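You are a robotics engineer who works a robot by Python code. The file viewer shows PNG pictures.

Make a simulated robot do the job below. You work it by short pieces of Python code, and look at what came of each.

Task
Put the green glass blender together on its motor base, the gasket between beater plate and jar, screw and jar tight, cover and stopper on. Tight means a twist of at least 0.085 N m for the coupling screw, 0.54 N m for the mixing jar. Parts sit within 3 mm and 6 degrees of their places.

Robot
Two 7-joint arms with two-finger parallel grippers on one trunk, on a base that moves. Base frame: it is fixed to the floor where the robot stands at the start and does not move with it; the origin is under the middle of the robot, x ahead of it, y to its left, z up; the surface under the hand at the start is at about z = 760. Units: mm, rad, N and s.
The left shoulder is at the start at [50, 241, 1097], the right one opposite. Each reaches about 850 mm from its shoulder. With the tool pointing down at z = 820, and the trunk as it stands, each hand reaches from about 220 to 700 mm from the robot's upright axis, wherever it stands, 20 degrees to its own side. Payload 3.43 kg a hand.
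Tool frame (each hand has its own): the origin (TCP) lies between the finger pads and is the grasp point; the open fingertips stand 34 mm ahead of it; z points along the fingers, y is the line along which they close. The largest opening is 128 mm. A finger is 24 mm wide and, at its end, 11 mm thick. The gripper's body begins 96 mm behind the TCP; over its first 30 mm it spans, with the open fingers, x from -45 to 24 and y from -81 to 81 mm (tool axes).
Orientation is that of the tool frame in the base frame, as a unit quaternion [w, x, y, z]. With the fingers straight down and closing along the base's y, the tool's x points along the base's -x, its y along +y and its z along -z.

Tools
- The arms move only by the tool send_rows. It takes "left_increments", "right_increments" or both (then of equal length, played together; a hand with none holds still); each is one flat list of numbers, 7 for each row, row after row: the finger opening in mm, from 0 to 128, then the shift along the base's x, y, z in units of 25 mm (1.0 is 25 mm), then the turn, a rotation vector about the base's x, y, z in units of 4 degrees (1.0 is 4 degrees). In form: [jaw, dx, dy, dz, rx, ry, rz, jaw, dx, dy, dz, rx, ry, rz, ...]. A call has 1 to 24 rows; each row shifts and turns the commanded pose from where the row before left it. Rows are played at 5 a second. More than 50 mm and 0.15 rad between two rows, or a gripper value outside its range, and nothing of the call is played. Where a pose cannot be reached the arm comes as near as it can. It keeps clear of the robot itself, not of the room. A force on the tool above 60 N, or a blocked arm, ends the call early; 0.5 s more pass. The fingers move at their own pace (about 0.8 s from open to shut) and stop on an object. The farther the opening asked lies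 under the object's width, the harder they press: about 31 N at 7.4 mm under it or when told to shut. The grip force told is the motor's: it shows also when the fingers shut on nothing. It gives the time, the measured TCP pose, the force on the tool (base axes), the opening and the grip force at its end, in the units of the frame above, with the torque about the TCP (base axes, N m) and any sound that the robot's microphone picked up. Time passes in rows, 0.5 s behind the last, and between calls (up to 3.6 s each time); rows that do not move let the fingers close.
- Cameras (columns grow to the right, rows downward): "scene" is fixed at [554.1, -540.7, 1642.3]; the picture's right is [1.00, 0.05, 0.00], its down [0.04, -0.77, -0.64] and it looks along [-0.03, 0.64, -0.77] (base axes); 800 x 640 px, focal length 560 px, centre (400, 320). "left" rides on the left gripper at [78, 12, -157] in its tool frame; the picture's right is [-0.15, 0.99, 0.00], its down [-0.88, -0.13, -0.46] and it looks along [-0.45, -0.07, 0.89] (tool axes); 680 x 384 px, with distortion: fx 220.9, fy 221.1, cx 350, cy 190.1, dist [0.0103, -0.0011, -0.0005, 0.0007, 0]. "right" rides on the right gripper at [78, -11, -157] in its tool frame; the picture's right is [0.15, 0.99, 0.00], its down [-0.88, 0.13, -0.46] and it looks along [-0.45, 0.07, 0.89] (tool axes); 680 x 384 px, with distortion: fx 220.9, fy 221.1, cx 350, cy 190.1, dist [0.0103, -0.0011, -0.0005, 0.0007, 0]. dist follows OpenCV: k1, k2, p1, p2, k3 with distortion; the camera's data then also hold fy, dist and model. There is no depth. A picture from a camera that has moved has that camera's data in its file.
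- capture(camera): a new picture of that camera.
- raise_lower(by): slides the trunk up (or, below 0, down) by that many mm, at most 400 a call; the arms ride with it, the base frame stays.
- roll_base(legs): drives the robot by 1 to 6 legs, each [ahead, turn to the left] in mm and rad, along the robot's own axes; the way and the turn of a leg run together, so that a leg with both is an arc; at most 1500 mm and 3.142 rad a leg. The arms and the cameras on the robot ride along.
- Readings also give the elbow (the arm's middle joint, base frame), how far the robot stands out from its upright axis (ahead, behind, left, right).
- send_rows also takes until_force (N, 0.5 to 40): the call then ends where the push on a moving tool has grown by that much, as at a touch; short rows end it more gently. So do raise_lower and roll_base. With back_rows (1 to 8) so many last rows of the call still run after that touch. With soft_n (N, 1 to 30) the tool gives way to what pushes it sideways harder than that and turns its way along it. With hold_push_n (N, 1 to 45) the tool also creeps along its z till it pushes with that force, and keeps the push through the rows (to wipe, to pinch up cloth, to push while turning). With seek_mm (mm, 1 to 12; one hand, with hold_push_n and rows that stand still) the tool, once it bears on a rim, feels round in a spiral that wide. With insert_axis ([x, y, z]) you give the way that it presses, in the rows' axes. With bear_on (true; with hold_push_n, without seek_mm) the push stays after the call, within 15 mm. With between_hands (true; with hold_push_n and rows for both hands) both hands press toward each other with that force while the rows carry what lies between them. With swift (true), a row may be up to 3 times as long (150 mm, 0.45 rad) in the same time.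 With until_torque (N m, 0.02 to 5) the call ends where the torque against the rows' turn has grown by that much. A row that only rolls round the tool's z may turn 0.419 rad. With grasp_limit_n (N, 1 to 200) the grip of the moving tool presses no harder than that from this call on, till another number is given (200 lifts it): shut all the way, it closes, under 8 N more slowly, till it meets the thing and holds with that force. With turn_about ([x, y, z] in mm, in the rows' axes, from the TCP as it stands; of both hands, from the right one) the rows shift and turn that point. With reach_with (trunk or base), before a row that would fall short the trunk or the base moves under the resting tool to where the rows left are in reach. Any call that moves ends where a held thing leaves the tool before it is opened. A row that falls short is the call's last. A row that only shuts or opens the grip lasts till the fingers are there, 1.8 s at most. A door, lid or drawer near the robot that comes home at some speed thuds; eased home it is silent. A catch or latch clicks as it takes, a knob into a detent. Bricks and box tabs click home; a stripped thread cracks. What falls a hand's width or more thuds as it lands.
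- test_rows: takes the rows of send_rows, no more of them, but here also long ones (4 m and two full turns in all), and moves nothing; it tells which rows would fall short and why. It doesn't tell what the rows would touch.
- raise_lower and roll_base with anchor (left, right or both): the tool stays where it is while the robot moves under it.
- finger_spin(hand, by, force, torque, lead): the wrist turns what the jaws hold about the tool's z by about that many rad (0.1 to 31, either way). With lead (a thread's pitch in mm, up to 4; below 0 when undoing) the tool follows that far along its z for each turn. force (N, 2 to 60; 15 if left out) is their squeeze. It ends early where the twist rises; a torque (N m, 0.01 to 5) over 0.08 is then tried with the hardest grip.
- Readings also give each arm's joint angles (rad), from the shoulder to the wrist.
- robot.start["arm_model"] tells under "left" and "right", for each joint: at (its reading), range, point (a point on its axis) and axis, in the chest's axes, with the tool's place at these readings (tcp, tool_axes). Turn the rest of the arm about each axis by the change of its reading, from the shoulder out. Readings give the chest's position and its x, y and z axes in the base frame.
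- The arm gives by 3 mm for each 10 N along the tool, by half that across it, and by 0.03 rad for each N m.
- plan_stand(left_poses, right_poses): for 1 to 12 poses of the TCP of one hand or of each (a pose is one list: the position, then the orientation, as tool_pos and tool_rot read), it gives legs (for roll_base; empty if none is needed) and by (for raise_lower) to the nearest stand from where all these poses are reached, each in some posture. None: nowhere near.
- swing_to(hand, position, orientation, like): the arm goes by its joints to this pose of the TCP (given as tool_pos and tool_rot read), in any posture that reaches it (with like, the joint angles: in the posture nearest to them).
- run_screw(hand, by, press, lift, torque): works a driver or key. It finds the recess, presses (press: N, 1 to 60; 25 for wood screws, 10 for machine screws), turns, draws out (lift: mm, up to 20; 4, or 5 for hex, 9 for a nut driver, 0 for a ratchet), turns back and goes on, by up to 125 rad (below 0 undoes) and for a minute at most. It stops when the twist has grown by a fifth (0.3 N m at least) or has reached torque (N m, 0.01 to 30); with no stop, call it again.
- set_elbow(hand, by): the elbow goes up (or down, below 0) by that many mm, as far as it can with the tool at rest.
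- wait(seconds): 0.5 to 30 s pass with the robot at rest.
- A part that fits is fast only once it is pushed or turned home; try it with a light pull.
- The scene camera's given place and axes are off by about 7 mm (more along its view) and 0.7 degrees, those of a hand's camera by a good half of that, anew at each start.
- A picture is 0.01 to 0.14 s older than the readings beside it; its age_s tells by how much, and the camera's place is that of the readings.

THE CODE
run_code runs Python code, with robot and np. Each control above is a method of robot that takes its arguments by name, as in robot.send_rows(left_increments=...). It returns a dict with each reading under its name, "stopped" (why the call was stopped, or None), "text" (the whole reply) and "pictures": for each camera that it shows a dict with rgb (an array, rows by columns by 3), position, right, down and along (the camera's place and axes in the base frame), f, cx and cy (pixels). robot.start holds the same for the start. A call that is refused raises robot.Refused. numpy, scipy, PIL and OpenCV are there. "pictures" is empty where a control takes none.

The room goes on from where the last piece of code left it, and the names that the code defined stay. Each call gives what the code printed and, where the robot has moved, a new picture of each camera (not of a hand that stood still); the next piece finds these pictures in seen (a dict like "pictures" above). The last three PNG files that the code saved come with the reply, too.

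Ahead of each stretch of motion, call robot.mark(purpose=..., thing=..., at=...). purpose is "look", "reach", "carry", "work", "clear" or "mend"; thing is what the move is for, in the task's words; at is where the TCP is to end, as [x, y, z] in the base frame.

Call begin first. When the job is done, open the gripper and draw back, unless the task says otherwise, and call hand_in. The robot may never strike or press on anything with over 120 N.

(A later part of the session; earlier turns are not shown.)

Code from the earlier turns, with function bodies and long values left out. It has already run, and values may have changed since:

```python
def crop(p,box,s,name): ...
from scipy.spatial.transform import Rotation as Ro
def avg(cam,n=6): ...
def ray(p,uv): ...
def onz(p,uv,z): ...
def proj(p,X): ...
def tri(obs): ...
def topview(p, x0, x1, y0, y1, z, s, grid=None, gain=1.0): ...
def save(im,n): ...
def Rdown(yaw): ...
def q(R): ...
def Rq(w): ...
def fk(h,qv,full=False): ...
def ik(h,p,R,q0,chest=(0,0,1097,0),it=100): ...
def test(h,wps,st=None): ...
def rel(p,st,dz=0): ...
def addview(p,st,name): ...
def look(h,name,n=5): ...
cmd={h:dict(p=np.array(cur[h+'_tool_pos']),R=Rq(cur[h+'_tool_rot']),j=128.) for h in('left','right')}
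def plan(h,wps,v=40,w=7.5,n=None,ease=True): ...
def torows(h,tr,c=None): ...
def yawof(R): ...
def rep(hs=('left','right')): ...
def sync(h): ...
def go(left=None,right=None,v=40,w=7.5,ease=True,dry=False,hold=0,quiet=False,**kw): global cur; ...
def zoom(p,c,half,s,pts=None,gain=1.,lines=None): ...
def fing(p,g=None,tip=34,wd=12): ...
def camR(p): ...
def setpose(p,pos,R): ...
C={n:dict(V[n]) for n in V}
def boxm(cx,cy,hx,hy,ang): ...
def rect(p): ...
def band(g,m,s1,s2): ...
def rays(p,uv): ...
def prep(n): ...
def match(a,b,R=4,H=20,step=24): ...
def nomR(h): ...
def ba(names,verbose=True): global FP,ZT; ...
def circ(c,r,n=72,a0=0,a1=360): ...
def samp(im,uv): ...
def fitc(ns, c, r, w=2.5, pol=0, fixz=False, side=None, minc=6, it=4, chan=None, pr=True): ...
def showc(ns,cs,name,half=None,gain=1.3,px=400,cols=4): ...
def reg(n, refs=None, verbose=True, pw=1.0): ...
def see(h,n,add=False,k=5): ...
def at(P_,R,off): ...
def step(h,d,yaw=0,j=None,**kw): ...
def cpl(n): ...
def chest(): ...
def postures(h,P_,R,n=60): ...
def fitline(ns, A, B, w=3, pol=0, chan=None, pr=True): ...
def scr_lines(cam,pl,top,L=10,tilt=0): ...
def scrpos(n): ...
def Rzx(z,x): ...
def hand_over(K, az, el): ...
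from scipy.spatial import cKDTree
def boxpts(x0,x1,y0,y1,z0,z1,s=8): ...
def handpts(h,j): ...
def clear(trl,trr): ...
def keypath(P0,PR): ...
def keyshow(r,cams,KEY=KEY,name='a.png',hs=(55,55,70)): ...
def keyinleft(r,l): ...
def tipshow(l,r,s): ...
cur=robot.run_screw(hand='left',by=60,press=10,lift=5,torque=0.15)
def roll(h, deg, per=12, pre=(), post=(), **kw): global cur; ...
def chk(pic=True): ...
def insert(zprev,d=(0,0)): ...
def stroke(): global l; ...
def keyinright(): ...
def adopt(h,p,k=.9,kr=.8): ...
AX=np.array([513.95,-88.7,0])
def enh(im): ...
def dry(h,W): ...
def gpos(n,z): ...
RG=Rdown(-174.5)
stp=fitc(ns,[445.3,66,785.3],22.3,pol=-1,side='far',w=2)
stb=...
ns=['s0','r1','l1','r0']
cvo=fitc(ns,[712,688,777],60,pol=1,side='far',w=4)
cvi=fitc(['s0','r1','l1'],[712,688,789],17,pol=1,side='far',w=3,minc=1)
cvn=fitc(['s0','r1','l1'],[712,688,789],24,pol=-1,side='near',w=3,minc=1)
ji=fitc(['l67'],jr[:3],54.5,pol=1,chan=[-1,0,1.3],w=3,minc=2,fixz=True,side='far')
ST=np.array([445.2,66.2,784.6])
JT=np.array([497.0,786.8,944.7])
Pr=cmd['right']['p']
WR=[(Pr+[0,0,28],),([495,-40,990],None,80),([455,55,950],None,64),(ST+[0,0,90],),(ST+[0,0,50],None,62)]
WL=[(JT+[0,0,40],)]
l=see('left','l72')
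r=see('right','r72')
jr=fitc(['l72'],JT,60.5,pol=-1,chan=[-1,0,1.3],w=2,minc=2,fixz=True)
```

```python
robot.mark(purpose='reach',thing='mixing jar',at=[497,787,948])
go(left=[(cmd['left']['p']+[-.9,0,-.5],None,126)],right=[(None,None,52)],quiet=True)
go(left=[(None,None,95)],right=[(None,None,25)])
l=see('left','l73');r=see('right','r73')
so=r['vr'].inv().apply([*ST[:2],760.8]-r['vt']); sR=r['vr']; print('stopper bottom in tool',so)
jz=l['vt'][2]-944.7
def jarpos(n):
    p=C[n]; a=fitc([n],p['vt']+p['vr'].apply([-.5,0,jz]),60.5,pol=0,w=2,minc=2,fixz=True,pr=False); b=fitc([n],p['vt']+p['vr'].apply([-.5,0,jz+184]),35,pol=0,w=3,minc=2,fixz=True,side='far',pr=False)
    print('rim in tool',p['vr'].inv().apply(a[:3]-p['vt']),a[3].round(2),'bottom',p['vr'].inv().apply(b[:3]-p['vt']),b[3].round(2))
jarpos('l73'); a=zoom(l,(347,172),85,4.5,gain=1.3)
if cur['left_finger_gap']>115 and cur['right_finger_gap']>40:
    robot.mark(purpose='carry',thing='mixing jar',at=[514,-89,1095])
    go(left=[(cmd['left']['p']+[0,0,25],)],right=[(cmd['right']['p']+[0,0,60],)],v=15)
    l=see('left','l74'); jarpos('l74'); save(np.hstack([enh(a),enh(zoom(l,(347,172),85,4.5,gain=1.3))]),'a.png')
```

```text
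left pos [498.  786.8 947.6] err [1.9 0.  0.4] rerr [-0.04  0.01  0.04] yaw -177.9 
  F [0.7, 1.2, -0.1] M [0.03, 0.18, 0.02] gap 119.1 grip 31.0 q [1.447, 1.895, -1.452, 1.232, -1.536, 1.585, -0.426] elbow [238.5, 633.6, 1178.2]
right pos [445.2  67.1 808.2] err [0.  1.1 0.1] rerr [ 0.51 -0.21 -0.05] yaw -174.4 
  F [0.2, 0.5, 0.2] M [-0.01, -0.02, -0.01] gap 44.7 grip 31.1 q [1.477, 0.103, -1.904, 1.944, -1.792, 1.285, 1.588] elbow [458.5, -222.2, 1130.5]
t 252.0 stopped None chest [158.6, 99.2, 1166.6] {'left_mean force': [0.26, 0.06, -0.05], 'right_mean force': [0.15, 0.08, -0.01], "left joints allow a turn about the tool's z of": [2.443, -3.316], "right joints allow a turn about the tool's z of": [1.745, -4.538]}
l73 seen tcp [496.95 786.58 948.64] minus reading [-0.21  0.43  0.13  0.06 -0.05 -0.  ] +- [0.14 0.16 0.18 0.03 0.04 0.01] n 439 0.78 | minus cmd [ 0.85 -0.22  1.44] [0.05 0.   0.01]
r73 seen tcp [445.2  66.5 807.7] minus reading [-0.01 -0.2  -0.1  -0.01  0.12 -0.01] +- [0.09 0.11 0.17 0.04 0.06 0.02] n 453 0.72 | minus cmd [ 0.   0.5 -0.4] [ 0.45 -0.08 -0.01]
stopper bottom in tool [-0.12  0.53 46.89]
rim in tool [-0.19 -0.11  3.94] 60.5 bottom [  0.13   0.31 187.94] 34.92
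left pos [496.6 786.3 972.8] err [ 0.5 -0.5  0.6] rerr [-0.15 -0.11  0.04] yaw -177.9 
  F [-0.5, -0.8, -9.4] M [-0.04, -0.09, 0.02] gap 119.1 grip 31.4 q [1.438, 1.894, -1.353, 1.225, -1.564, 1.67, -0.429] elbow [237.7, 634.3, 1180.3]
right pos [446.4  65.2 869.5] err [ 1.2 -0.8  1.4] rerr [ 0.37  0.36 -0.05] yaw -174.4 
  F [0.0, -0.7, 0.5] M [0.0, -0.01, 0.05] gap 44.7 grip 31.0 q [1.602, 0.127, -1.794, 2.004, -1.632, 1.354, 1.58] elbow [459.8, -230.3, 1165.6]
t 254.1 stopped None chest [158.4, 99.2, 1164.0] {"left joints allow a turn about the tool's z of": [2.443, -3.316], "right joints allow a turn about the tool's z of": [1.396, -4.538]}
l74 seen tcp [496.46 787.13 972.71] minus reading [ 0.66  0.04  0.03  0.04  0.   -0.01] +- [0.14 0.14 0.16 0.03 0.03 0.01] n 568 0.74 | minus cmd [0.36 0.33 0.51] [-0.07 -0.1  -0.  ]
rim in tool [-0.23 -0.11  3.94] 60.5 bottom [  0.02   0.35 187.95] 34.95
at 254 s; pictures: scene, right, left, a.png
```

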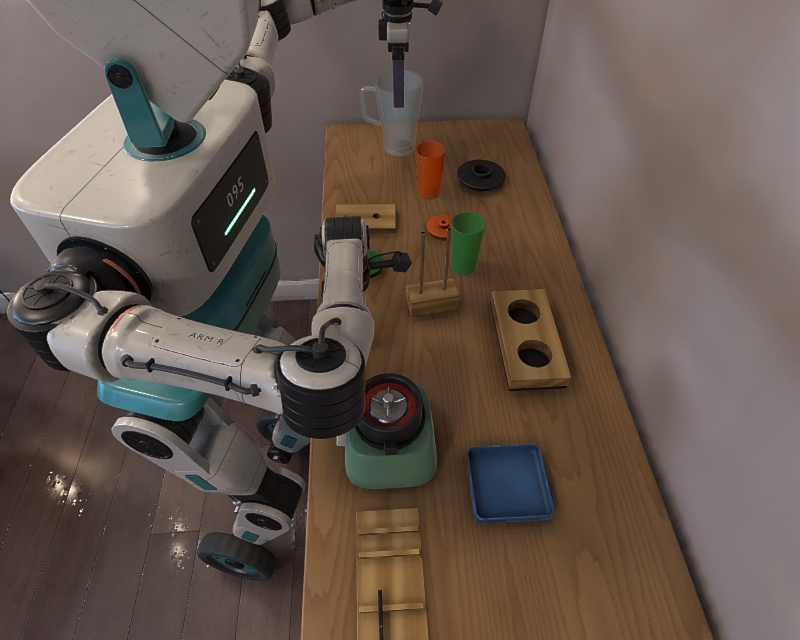

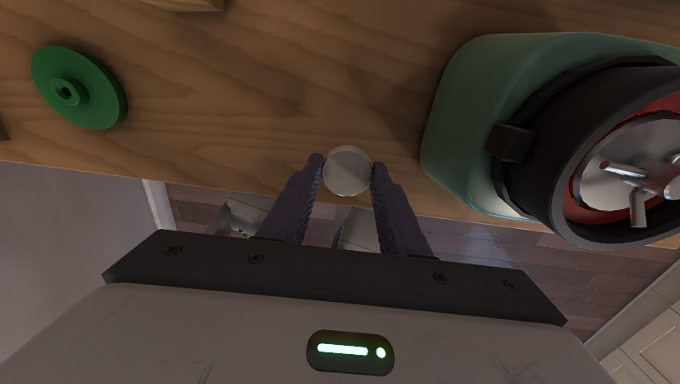

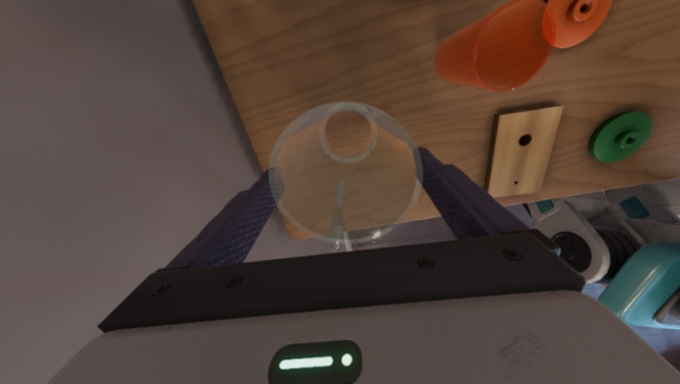

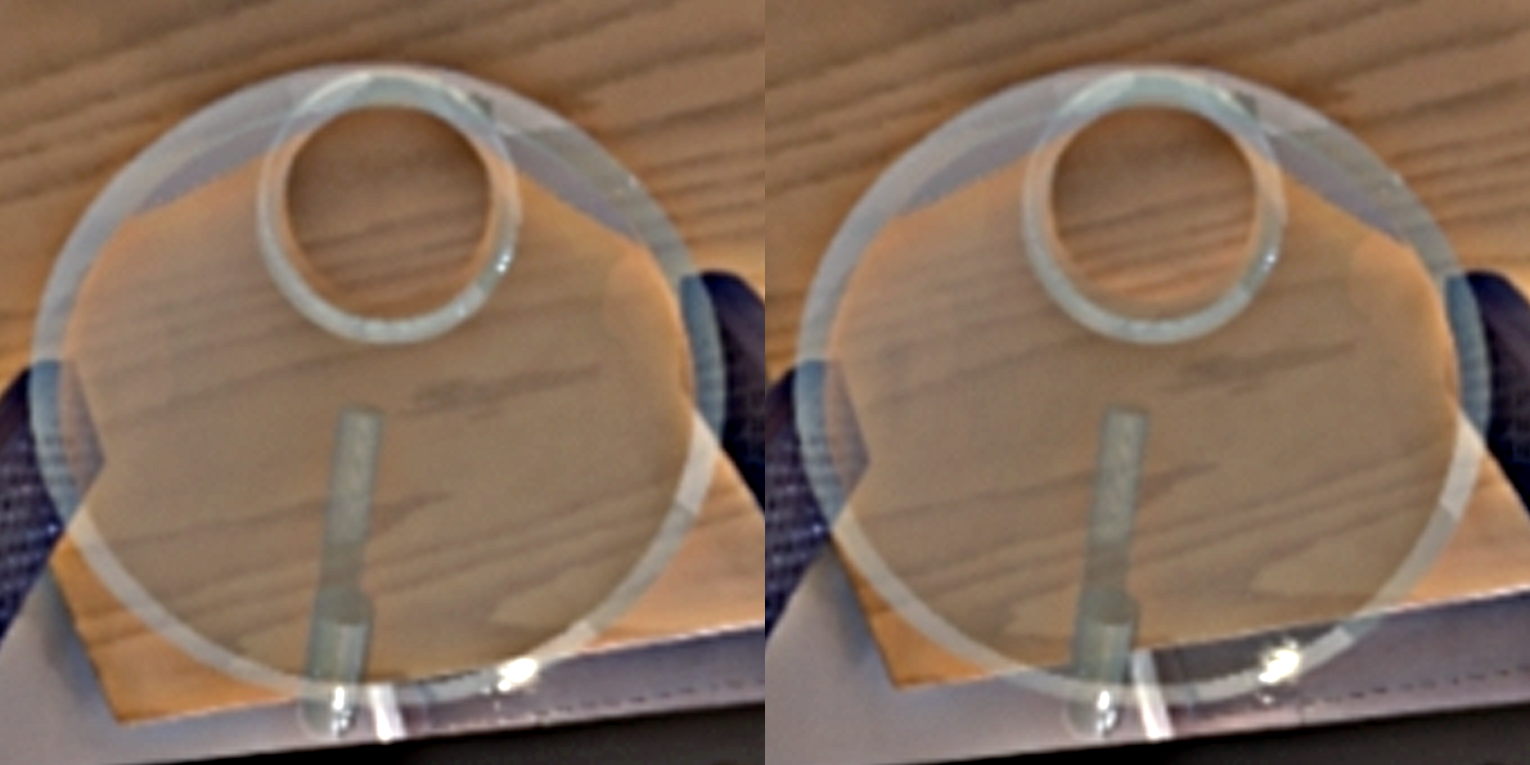

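```python
def smooth(tr,c,k=1):
    P_=np.array([c['p']]+[t[0] for t in tr])
    for i in range(k): P_[1:-1]=.25*P_[:-2]+.5*P_[1:-1]+.25*P_[2:]
    return [(p,t[1],t[2]) for p,t in zip(P_[1:],tr)]
def play(dry=False,left=None,right=None,**kw):
    global cur
    tr={h:list(x) for h,x in(('left',left),('right',right)) if x is not None}; n=max(map(len,tr.values()))
    for h in tr: tr[h]+=[tr[h][-1]]*(n-len(tr[h]))
    a={h+'_increments':torows(h,tr[h]) for h in tr}
    if dry: t=robot.test_rows(**a)['text']; print(n,t); return 'fall short' not in t
    cur=robot.send_rows(**a,**kw)
    for h in tr: p,R,j=tr[h][-1]; cmd[h]=dict(p=p,R=R,j=j)
    rep(tr.keys()); return not cur['stopped']
Rx=lambda a:Ro.from_euler('x',a,degrees=True)
WR=[([436,50,950],),([425,-70,1002],Rx(12)*RG),([450,-210,992],Rx(33)*RG),([480,-285,960],Rx(45)*RG)]
WL=[([465,745,990],),([442,670,1002],),([445,590,1005],),([485,440,1010],Rdown(192)),([490,335,1010],Rdown(200)),([462,235,1035],Rdown(207)),([474,125,1115],Rdown(218)),([497,10,1140],Rdown(230)),(AX+[0,0,1130],Rdown(240))]
tl=smooth(plan('left',WL,n=24),cmd['left']); tr=smooth(plan('right',WR,v=42),cmd['right']); tr2=tr+[tr[-1]]*(24-len(tr))
print(len(tr),clear(tl,tr2),np.linalg.norm(np.diff([t[0] for t in tl],axis=0),axis=1).max())
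jar=np.vstack([circ([0,0,z],60.5-(z-4)*.1,24) for z in np.linspace(4,188,12)]+[[[-r*.98,-r*.2,z] for r in(70,85,105) for z in np.linspace(20,135,6)]])
obs=np.vstack([circ([577,626,z],40,24) for z in np.linspace(760,886,8)]+[circ([656,362,z],40,24) for z in np.linspace(760,886,8)]+[circ([561,238.5,z],4,6) for z in np.linspace(760,966,20)]+[boxpts(350,497,460,555,770,777),boxpts(525,640,205,280,790,802),circ([434,353,790],15)]+[circ([514,-88.7,z],r_) for z,r_ in[(914,52),(927,27),(927,7),(880,66)]])
T=cKDTree(obs); print(np.array([T.query(a+b.apply(np.vstack([jar,handpts('left',120)])))[0].min() for a,b,_ in tl]).round())
print(np.array([cKDTree(a+b.apply(jar)).query(c+d.apply(handpts('right',45)))[0].min() for (a,b,_),(c,d,_) in zip(tl,tr2)]).round())
ok=play(True,tl,tr)
```

```text
13 [546. 527. 507. 503. 503. 505. 510. 518. 528. 528. 519. 502. 480. 447. 414. 384. 358. 332. 304. 276. 247. 215. 192. 178.] 42.66939957006247
[81. 72. 60. 50. 45. 40. 41. 43. 44. 45. 32. 34. 30. 36. 41. 52. 72. 98. 78. 45. 27. 20. 17. 21.]
[567. 550. 530. 527. 531. 536. 545. 541. 538. 533. 523. 505. 480. 442. 406. 374. 341. 306. 268. 224. 177. 133. 101.  82.]
24 every row is in reach
at 254 s; pictures: scene
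```

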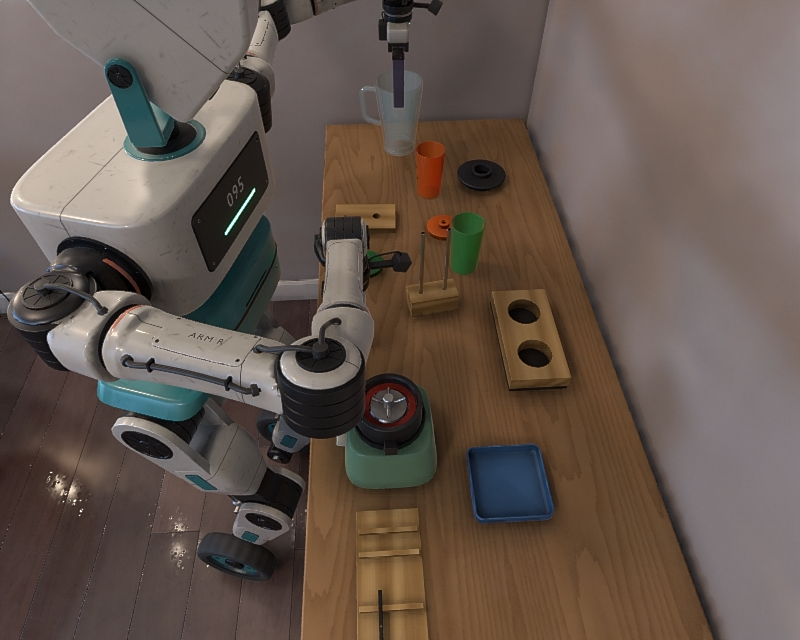

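```python
play(False,tl,tr)
l=see('left','l75');r=see('right','r75');s=see('scene','s75'); jarpos('l75')
```

```text
left pos [ 515.2  -89.2 1131.1] err [ 1.25 -0.5   1.1 ] rerr [0.1  0.06 0.1 ] yaw -119.9 
  F [0.7, 0.3, -9.4] M [0.01, -0.07, 0.03] gap 119.1 grip 30.8 q [2.112, -0.154, -1.566, 1.182, -1.045, 1.698, 2.618] elbow [496.5, 209.0, 1319.4]
right pos [ 479.9 -287.   961.5] err [-0.1 -2.   1.5] rerr [0.21 0.27 0.08] yaw -176.0 
  F [-0.3, 1.0, 0.7] M [-0.05, 0.03, -0.01] gap 44.7 grip 31.4 q [1.382, 1.363, -1.461, 1.642, -0.824, 1.466, -0.089] elbow [183.2, -458.9, 1151.0]
t 259.9 stopped None chest [158.0, 98.4, 1164.0] {"left joints allow a turn about the tool's z of": [5.585, -0.524], "right joints allow a turn about the tool's z of": [3.142, -2.967]}
l75 seen tcp [ 514.34  -88.41 1131.65] minus reading [-0.74  0.05  0.54  0.03 -0.02 -0.01] +- [0.15 0.18 0.1  0.02 0.02 0.01] n 973 0.63 | minus cmd [0.39 0.29 1.65] [ 0.12 -0.03  0.1 ]
r75 seen tcp [ 480.06 -285.96  961.45] minus reading [ 0.45  0.64  0.09  0.05  0.05 -0.03] +- [0.26 0.15 0.09 0.04 0.07 0.01] n 426 0.53 | minus cmd [ 0.06 -0.96  1.45] [ 0.2   0.32 -0.01]
rim in tool [-0.24 -0.09  3.95] 60.56 bottom [  0.06   0.23 187.95] 34.66
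at 260 s; pictures: scene, right, left
```

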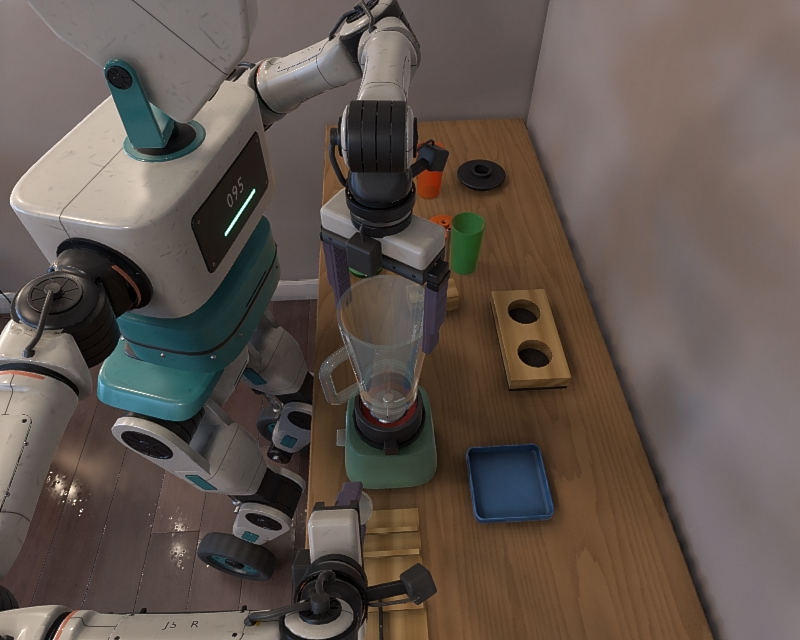

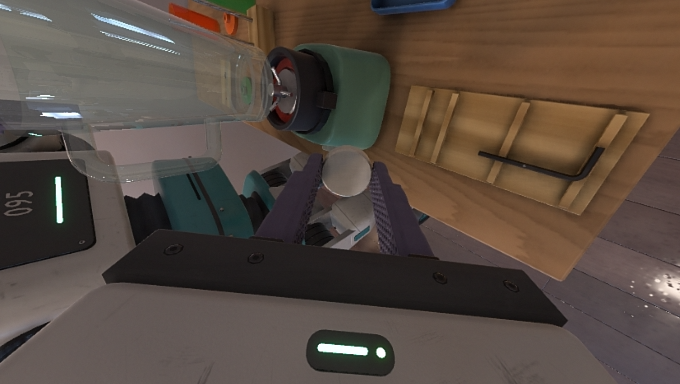

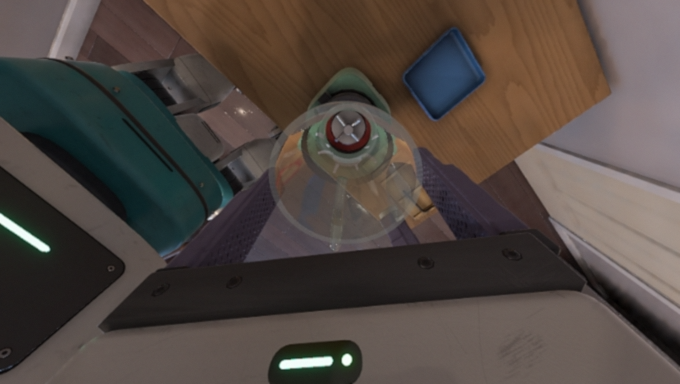

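```python
adopt('left',l,.6)
go(left=[(AX+[0,0,1106],Rdown(240))],v=10,hold=1,quiet=True)
def jchk(n,pic=False):
    global l,r,s
    l=see('left','l'+n); d=l['vt']+l['vr'].apply([0,.2,188])-AX; print('jar bottom - axis',d); jarpos('l'+n)
    if pic:
        r=see('right','r'+n);s=see('scene','s'+n)
        cs=[circ(AX+d,41.5),circ(AX+[0,0,914.3],52)]
        save(np.hstack([zoom(r,proj(r,AX+[0,0,900])[0],70,5.5,gain=1.5),zoom(s,proj(s,AX+[0,0,870])[0],70,5.5,gain=1.5)]),'a.png')
    return d
d=jchk('76'); P0=cmd['left']['p']-[.7*d[0],.7*d[1],0]
go(left=[(P0-[0,0,1],),(P0-[0,0,20],)],v=2,ease=False,until_force=8)
d=jchk('77',True); cmd['left']['p'][2]=l['vt'][2]
```

```text
l76 seen tcp [ 513.06  -88.9  1106.01] minus reading [ 0.31  0.12  0.2   0.   -0.04  0.03] +- [0.13 0.17 0.1  0.02 0.02 0.01] n 931 0.58 | minus cmd [-0.89 -0.2   0.01] [ 0.14 -0.03  0.1 ]
jar bottom - axis [ -0.61   0.16 918.01]
rim in tool [-0.19 -0.18  3.95] 60.5 bottom [  0.16   0.22 187.95] 34.53
left pos [ 514.2  -88.  1097.1] err [-0.18  0.81 11.1 ] rerr [-0.  -0.   0.1] yaw -119.9 
  F [-0.6, 0.5, -8.0] M [0.03, -0.04, -0.02] gap 119.1 grip 31.4 q [2.063, -0.138, -1.602, 1.257, -1.075, 1.628, 2.649] elbow [506.8, 209.3, 1308.2]
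t 263.3 stopped stopped in row 8 (left hand): the force on the tool changed by as much as was asked; the commanded pose now lies on the row's line, as far along as the tool got chest [157.8, 98.5, 1163.9] {"left joints allow a turn about the tool's z of": [5.76, -0.524], 'stopped in row 8 (left hand)': "the force on the tool changed by as much as was asked; the commanded pose now lies on the row's line, as far along as the tool got"}
l77 seen tcp [ 513.97  -88.84 1097.12] minus reading [-0.04  0.46  0.13  0.04  0.03 -0.01] +- [0.13 0.16 0.1  0.02 0.02 0.01] n 906 0.61 | minus cmd [-0.4  -0.03 11.12] [0.06 0.04 0.08]
jar bottom - axis [  0.06  -0.05 909.12]
rim in tool [-0.2  -0.16  3.94] 60.5 bottom [  0.21   0.23 187.94] 34.61
r77 seen tcp [ 479.87 -285.95  961.44] minus reading [ 0.45  0.61  0.09  0.07  0.05 -0.03] +- [0.26 0.15 0.09 0.04 0.07 0.01] n 424 0.55 | minus cmd [-0.13 -0.95  1.44] [ 0.22  0.32 -0.  ]
at 263 s; pictures: scene, left, a.png
```

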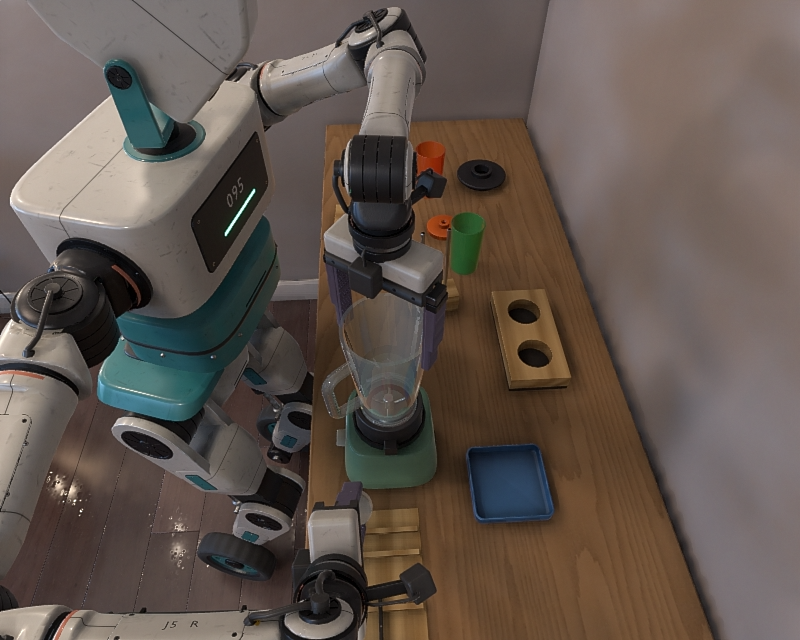

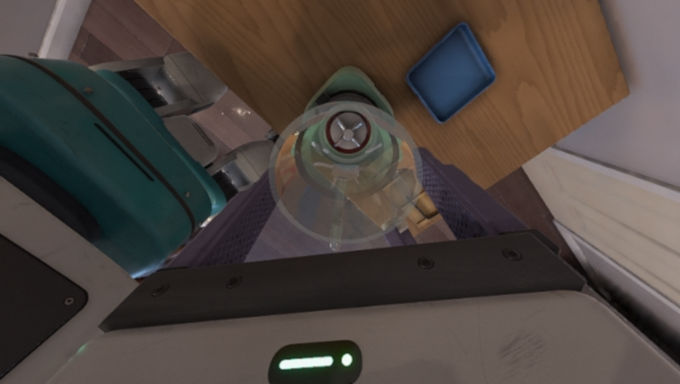

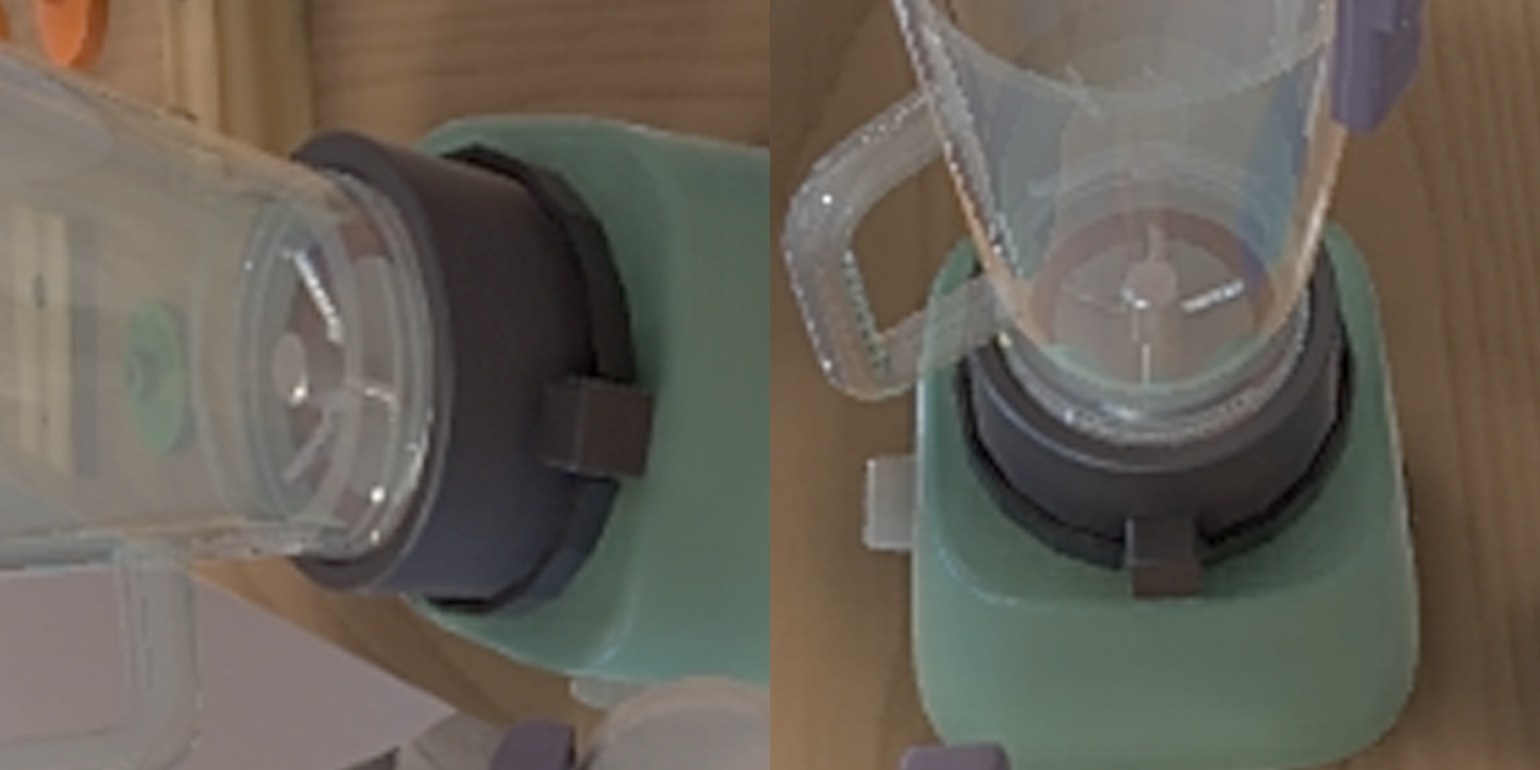

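```python
robot.mark(purpose='work',thing='mixing jar',at=[514,-89,1088])
ok=roll('left',160,per=8,pre=[((0,0,0),3)],hold_push_n=6,until_torque=0.45)
d=jchk('78',True)
```

```text
left pos [ 514.4  -89.8 1094. ] err [ 0.02 -0.99 -3.12] rerr [-0.   -0.    0.27] yaw 80.3 
  F [0.3, 0.1, -3.9] M [-0.02, -0.07, 0.09] gap 119.1 grip 30.8 q [1.874, -0.15, -1.374, 1.265, -1.326, 1.798, -0.068] elbow [523.0, 204.4, 1256.2]
t 267.9 stopped None chest [157.6, 98.5, 1164.0] {"left joints allow a turn about the tool's z of": [2.967, -3.316]}
l78 seen tcp [ 514.11  -88.54 1094.79] minus reading [-0.01  0.69  0.18 -0.06 -0.11  0.03] +- [0.09 0.12 0.09 0.01 0.01 0.01] n 810 0.56 | minus cmd [-0.27  0.27 -2.33] [-0.01 -0.09  0.31]
jar bottom - axis [  0.26   0.18 906.79]
rim in tool [-0.21 -0.07  3.94] 60.56 bottom [  0.38   0.17 187.94] 34.67
r78 seen tcp [ 479.73 -285.9   961.68] minus reading [ 0.43  0.62  0.1   0.06  0.07 -0.  ] +- [0.26 0.15 0.09 0.04 0.07 0.01] n 424 0.54 | minus cmd [-0.27 -0.9   1.68] [ 0.21  0.27 -0.  ]
at 268 s; pictures: scene, left, a.png
```

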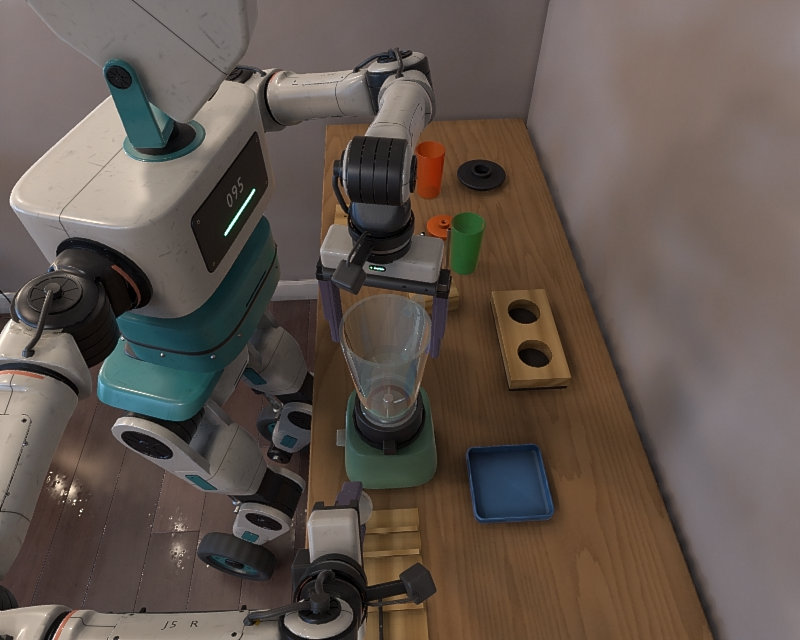

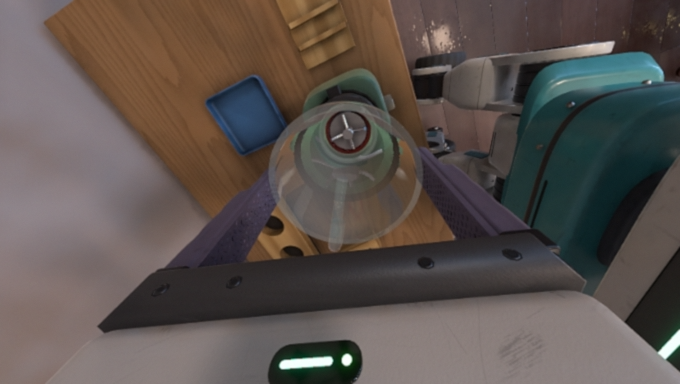

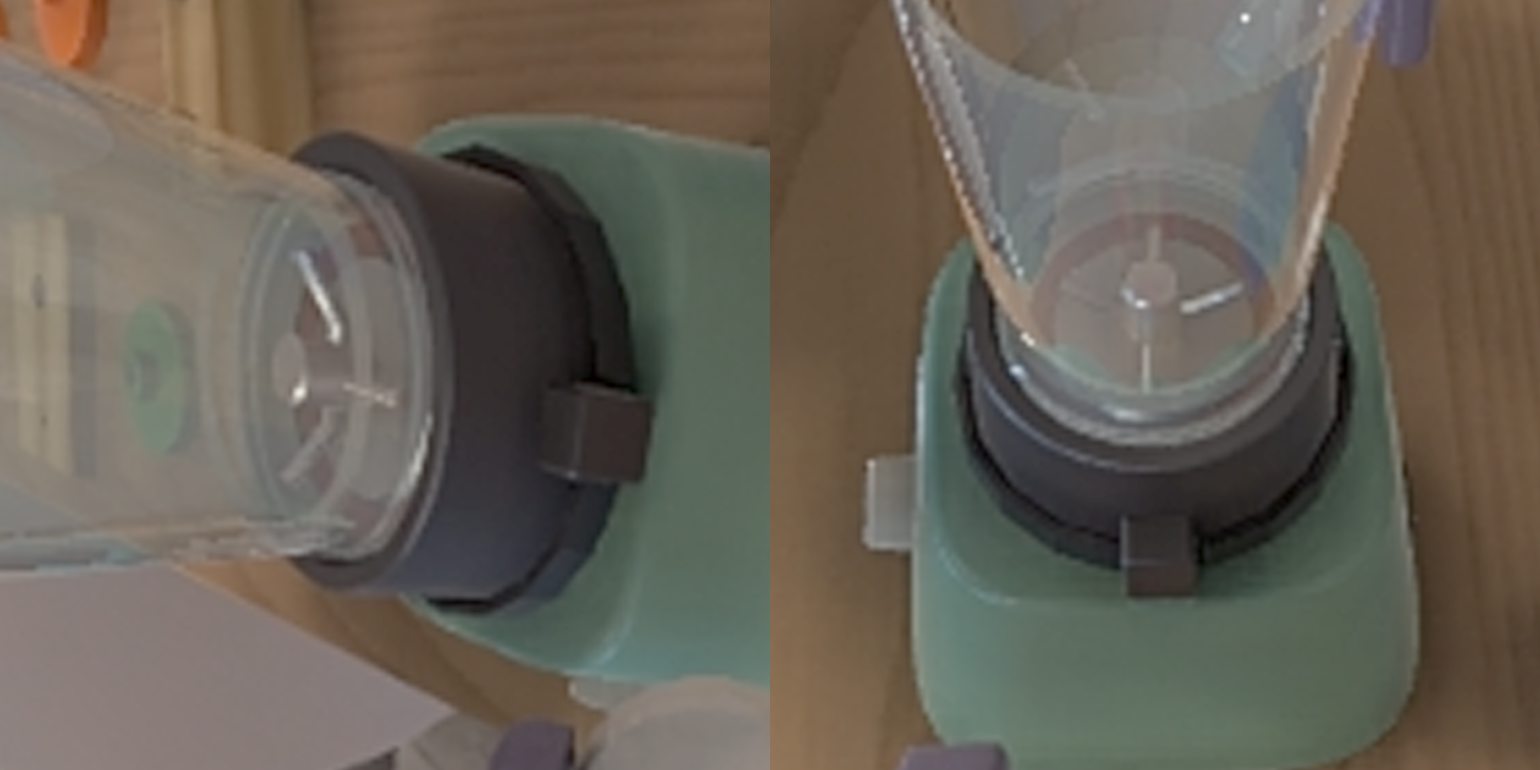

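```python
robot.mark(purpose='work',thing='mixing jar',at=[514,-88.7,1092.5])
ok=roll('left',156,per=8,hold_push_n=3,until_torque=0.45)
d=jchk('79',True); print(l['vt'],yawof(l['vr']), l['vr'].apply([0,0,1]))
print(cur['text'])
```

```text
left pos [ 514.1  -90.1 1091.8] err [-0.28 -1.29 -5.32] rerr [ 0.21  0.27 -0.03] yaw -76.0 
  F [-1.3, 0.1, -8.2] M [-0.02, 0.01, 0.04] gap 119.1 grip 30.6 q [1.78, -0.176, -1.262, 1.257, -1.445, 1.892, -2.78] elbow [529.3, 193.2, 1231.9]
t 272.3 stopped None chest [157.9, 98.4, 1163.9] {"left joints allow a turn about the tool's z of": [0.175, -6.109]}
l79 seen tcp [ 514.83  -89.62 1092.84] minus reading [ 0.21  1.01  0.18 -0.04  0.03  0.09] +- [0.13 0.2  0.13 0.03 0.02 0.01] n 668 0.66 | minus cmd [ 0.45 -0.81 -4.28] [0.12 0.25 0.13]
jar bottom - axis [  0.24  -0.47 904.84]
rim in tool [-0.08 -0.19  3.95] 60.55 bottom [  0.39   0.28 187.95] 34.56
r79 seen tcp [ 480.06 -286.09  961.57] minus reading [ 0.54  0.52  0.12  0.09  0.01 -0.05] +- [0.26 0.15 0.09 0.04 0.07 0.01] n 427 0.55 | minus cmd [ 0.06 -1.09  1.57] [0.23 0.33 0.  ]
[ 514.83  -89.62 1092.84] -75.86625049440104 [-0.  0. -1.]
time_s: 272.3
left_tool_pos: [514.1, -90.1, 1091.8]
left_tool_rot: [-0.003, 0.616, 0.788, 0.0]
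left_contact_force: [-1.3, 0.1, -8.2]
left_moment: [-0.02, 0.01, 0.04]
left_finger_gap: 119.1
left_grasp_force: 30.6
left_joint angles: [1.78, -0.176, -1.262, 1.257, -1.445, 1.892, -2.78]
left_elbow: [529.3, 193.2, 1231.9]
right_tool_pos: [479.8, -287.0, 961.6]
right_tool_rot: [-0.384, 0.922, 0.044, 0.015]
right_contact_force: [0.6, -0.4, 0.1]
right_moment: [0.0, 0.0, 0.03]
right_finger_gap: 44.7
right_grasp_force: 31.0
right_joint angles: [1.382, 1.363, -1.461, 1.642, -0.824, 1.466, -0.089]
right_elbow: [183.2, -458.9, 1151.0]
left joints allow a turn about the tool's z of: [0.175, -6.109]
trunk travel left (down, up): [-335.0, 66.0]
robot x, y, heading: [157.9, 100.7, -0.198]
stands out: [513.0, 280.0, 300.0, 596.0]
chest position: [157.9, 98.4, 1163.9]
chest axes: [[0.98, -0.1989, -0.0005], [0.1989, 0.98, 0.0001], [0.0005, -0.0002, 1.0]]
at 272 s; pictures: scene, left, a.png
```

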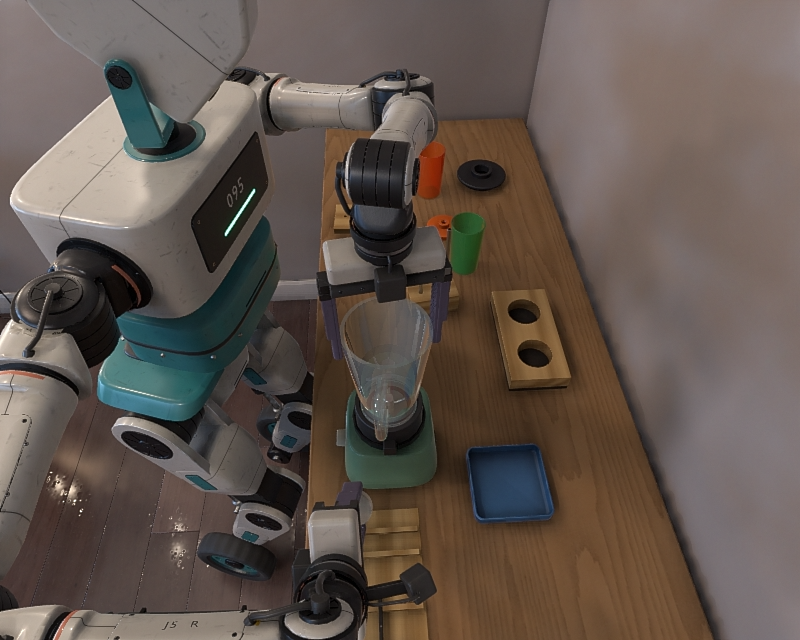

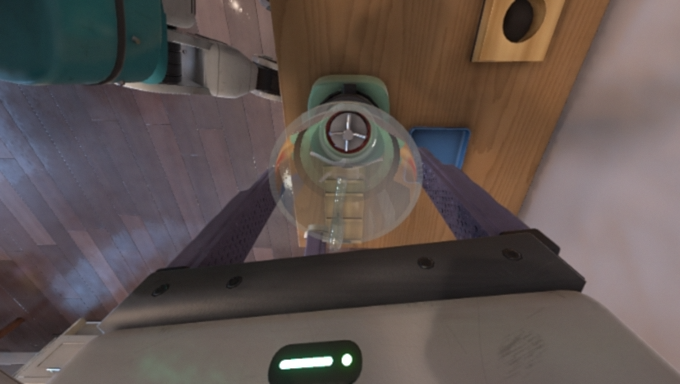

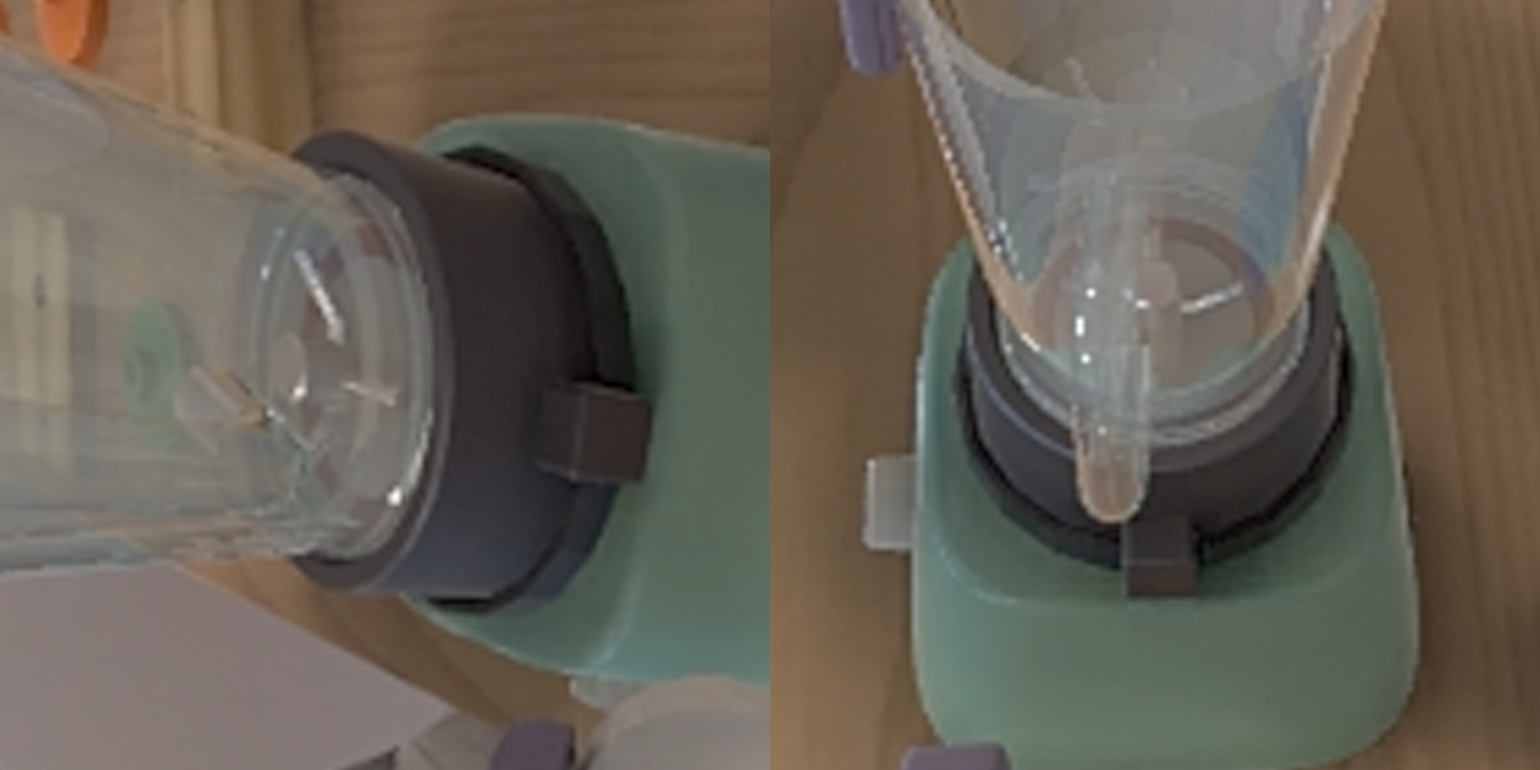

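```python
robot.mark(purpose='reach',thing='mixing jar',at=[514,-88.7,1093])
cmd['left']['j']=128; cmd['left']['p'][2]=1092.8
ok=roll('left',-312,per=23,pre=[((0,0,0),0),((0,0,16),-4),((0,0,23),-8)])
l=see('left','l80'); print(l['vt'],yawof(l['vr']))
```

```text
left pos [ 514.5  -89.8 1130.9] err [ 0.12 -0.99 -0.9 ] rerr [ 0.11 -0.2   0.21] yaw -123.8 
  F [0.1, 0.3, 0.5] M [0.06, -0.04, 0.02] gap 128.0 grip 0.1 q [2.498, -0.26, -2.103, 1.175, -0.435, 1.426, 2.251] elbow [415.6, 190.2, 1395.1]
t 276.7 stopped None chest [157.6, 98.6, 1163.8] {"left joints allow a turn about the tool's z of": [5.585, 0.0]}
l80 seen tcp [ 514.25  -89.34 1131.45] minus reading [-0.42  0.3   0.23  0.06  0.05  0.06] +- [0.14 0.18 0.09 0.02 0.02 0.  ] n 1042 0.59 | minus cmd [-0.13 -0.53 -0.35] [ 0.17 -0.12  0.27]
[ 514.25  -89.34 1131.45] -123.72691116745072
at 277 s; pictures: scene, left
```

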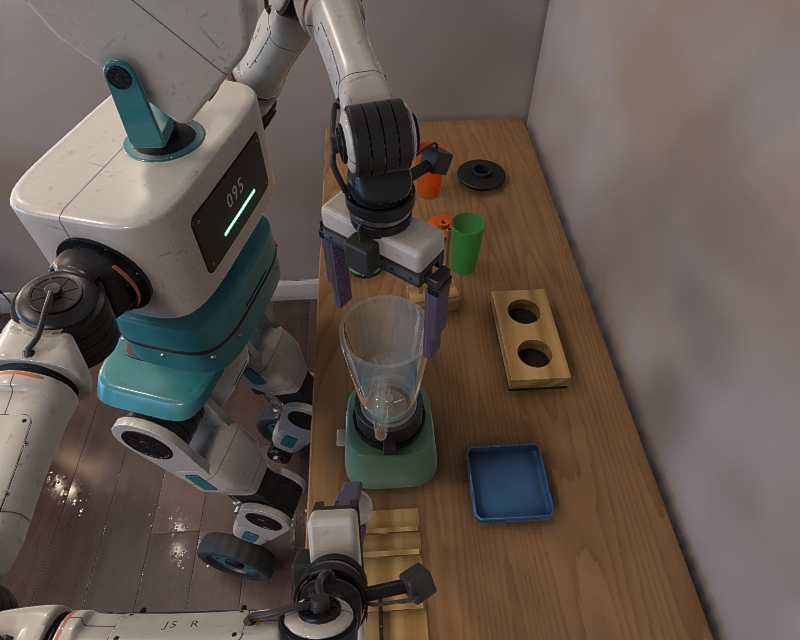

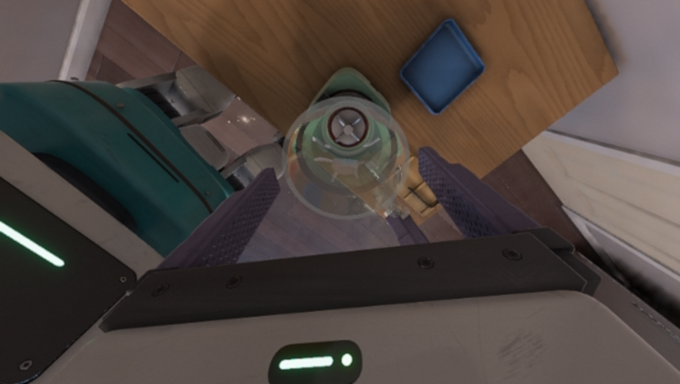

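```python
s=see('scene','s80')
a=fitc(['l80'],AX+[0,0,1088.8],60.5,pol=0,w=2,minc=2,fixz=True)
im=topview(l,400,630,-220,20,1075,4,20,1.3)
save(im,'a.png')
print(cmd['left'])
```

```text
[ 513.82  -88.82 1088.8    60.47] [(72, 0.19)]
{'p': array([ 514.38,  -88.81, 1131.8 ]), 'R': Rotation.from_matrix(array([[ 0.56,  0.83, -0.  ],
                            [ 0.83, -0.56,  0.  ],
                            [-0.  , -0.  , -1.  ]])), 'j': 128}
at 277 s; pictures: a.png
```

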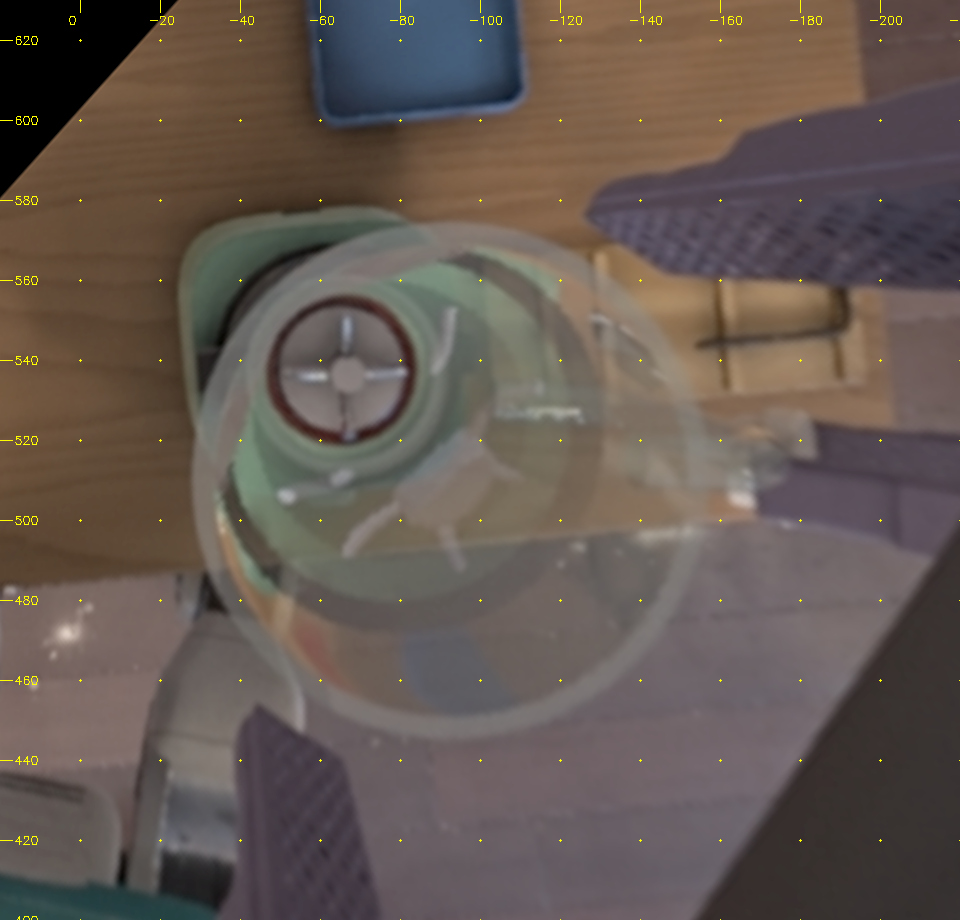

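```python
P=np.array([514.0,-88.5,1093.0])
ok=go(left=[(P,None,128)],v=12,until_force=6) if False else go(left=[(P,None,128)],v=12)
l=see('left','l81'); a=fitc(['l81'],AX+[0,0,1088.8],60.5,pol=0,w=2,minc=2,fixz=True); print(l['vr'].inv().apply(a[:3]-l['vt']))
```

```text
left pos [ 513.2  -89.8 1091.2] err [-0.8 -1.3 -1.8] rerr [ 0.31 -0.09 -0.05] yaw -124.1 
  F [-0.3, 0.4, 0.1] M [-0.02, 0.0, -0.02] gap 128.0 grip 0.0 q [2.412, -0.236, -2.061, 1.269, -0.548, 1.342, 2.328] elbow [436.8, 194.8, 1379.7]
t 278.4 stopped None chest [159.0, 98.7, 1165.7] {"left joints allow a turn about the tool's z of": [5.585, 0.0]}
l81 seen tcp [ 512.63  -89.27 1091.83] minus reading [-0.58 -0.06  0.44 -0.06  0.01  0.03] +- [0.12 0.16 0.08 0.02 0.02 0.  ] n 963 0.57 | minus cmd [-1.37 -0.77 -1.17] [ 0.2  -0.09  0.02]
[ 513.71  -88.96 1088.8    60.57] [(72, 0.24)]
[0.85 0.72 3.04]
at 278 s; pictures: scene, left
```

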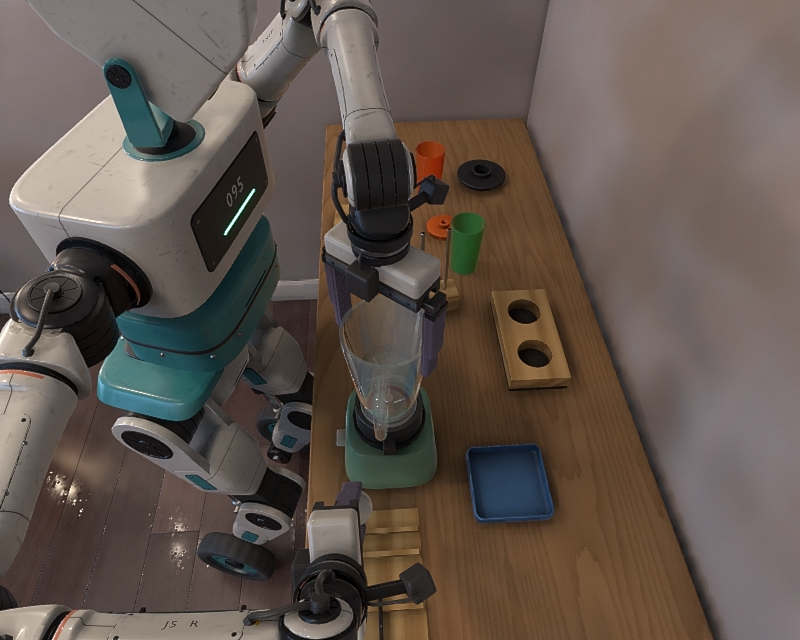

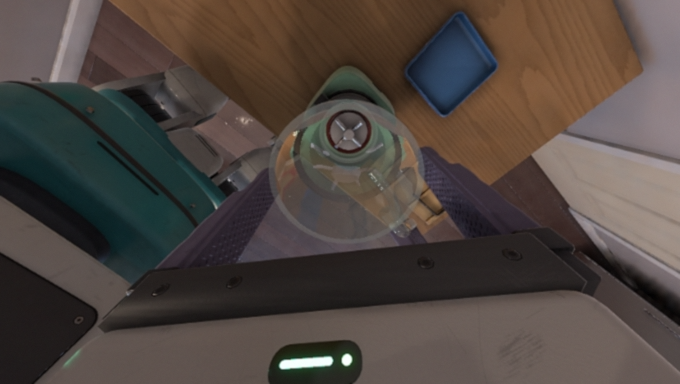

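```python
robot.mark(purpose='work',thing='mixing jar',at=[514,-88.7,1088])
ok=go(left=[(cmd['left']['p']+[0.5,0.1,0],None,95)],hold=1)
ok=roll('left',184,per=8,hold_push_n=3,until_torque=0.4)
l=see('left','l82'); print(l['vt'],yawof(l['vr'])); jarpos('l82')
```

```text
left pos [ 514.8  -88.6 1091.2] err [ 0.3 -0.2 -1.8] rerr [0.1  0.05 0.05] yaw -123.9 
  F [-1.4, 2.0, 2.8] M [0.06, 0.07, 0.02] gap 118.4 grip 30.9 q [2.41, -0.232, -2.063, 1.267, -0.55, 1.34, 2.325] elbow [437.8, 195.4, 1380.6]
t 280.0 stopped None chest [158.7, 99.1, 1165.7] {"left joints allow a turn about the tool's z of": [5.585, 0.0]}
left pos [ 514.9  -89.4 1090.2] err [ 0.4 -1.  -2.8] rerr [-0.05  0.1  -0.15] yaw 51.8 
  F [-2.7, 1.3, 1.0] M [-0.03, 0.01, 0.1] gap 118.4 grip 31.1 q [2.014, -0.136, -1.571, 1.269, -1.129, 1.642, -0.614] elbow [514.7, 209.6, 1293.5]
t 285.1 stopped None chest [158.6, 98.9, 1165.7] {"left joints allow a turn about the tool's z of": [2.443, -3.316]}
l82 seen tcp [ 514.27  -89.06 1089.76] minus reading [-0.18 -0.64 -0.53 -0.03 -0.01  0.07] +- [0.08 0.09 0.07 0.01 0.01 0.  ] n 1031 0.59 | minus cmd [-0.23 -0.66 -3.24] [0.05 0.15 0.  ]
[ 514.27  -89.06 1089.76] 52.00302123652464
rim in tool [-0.76 -0.11  3.94] 60.73 bottom [  0.02  -0.17 187.94] 34.64
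at 285 s; pictures: scene, left
```

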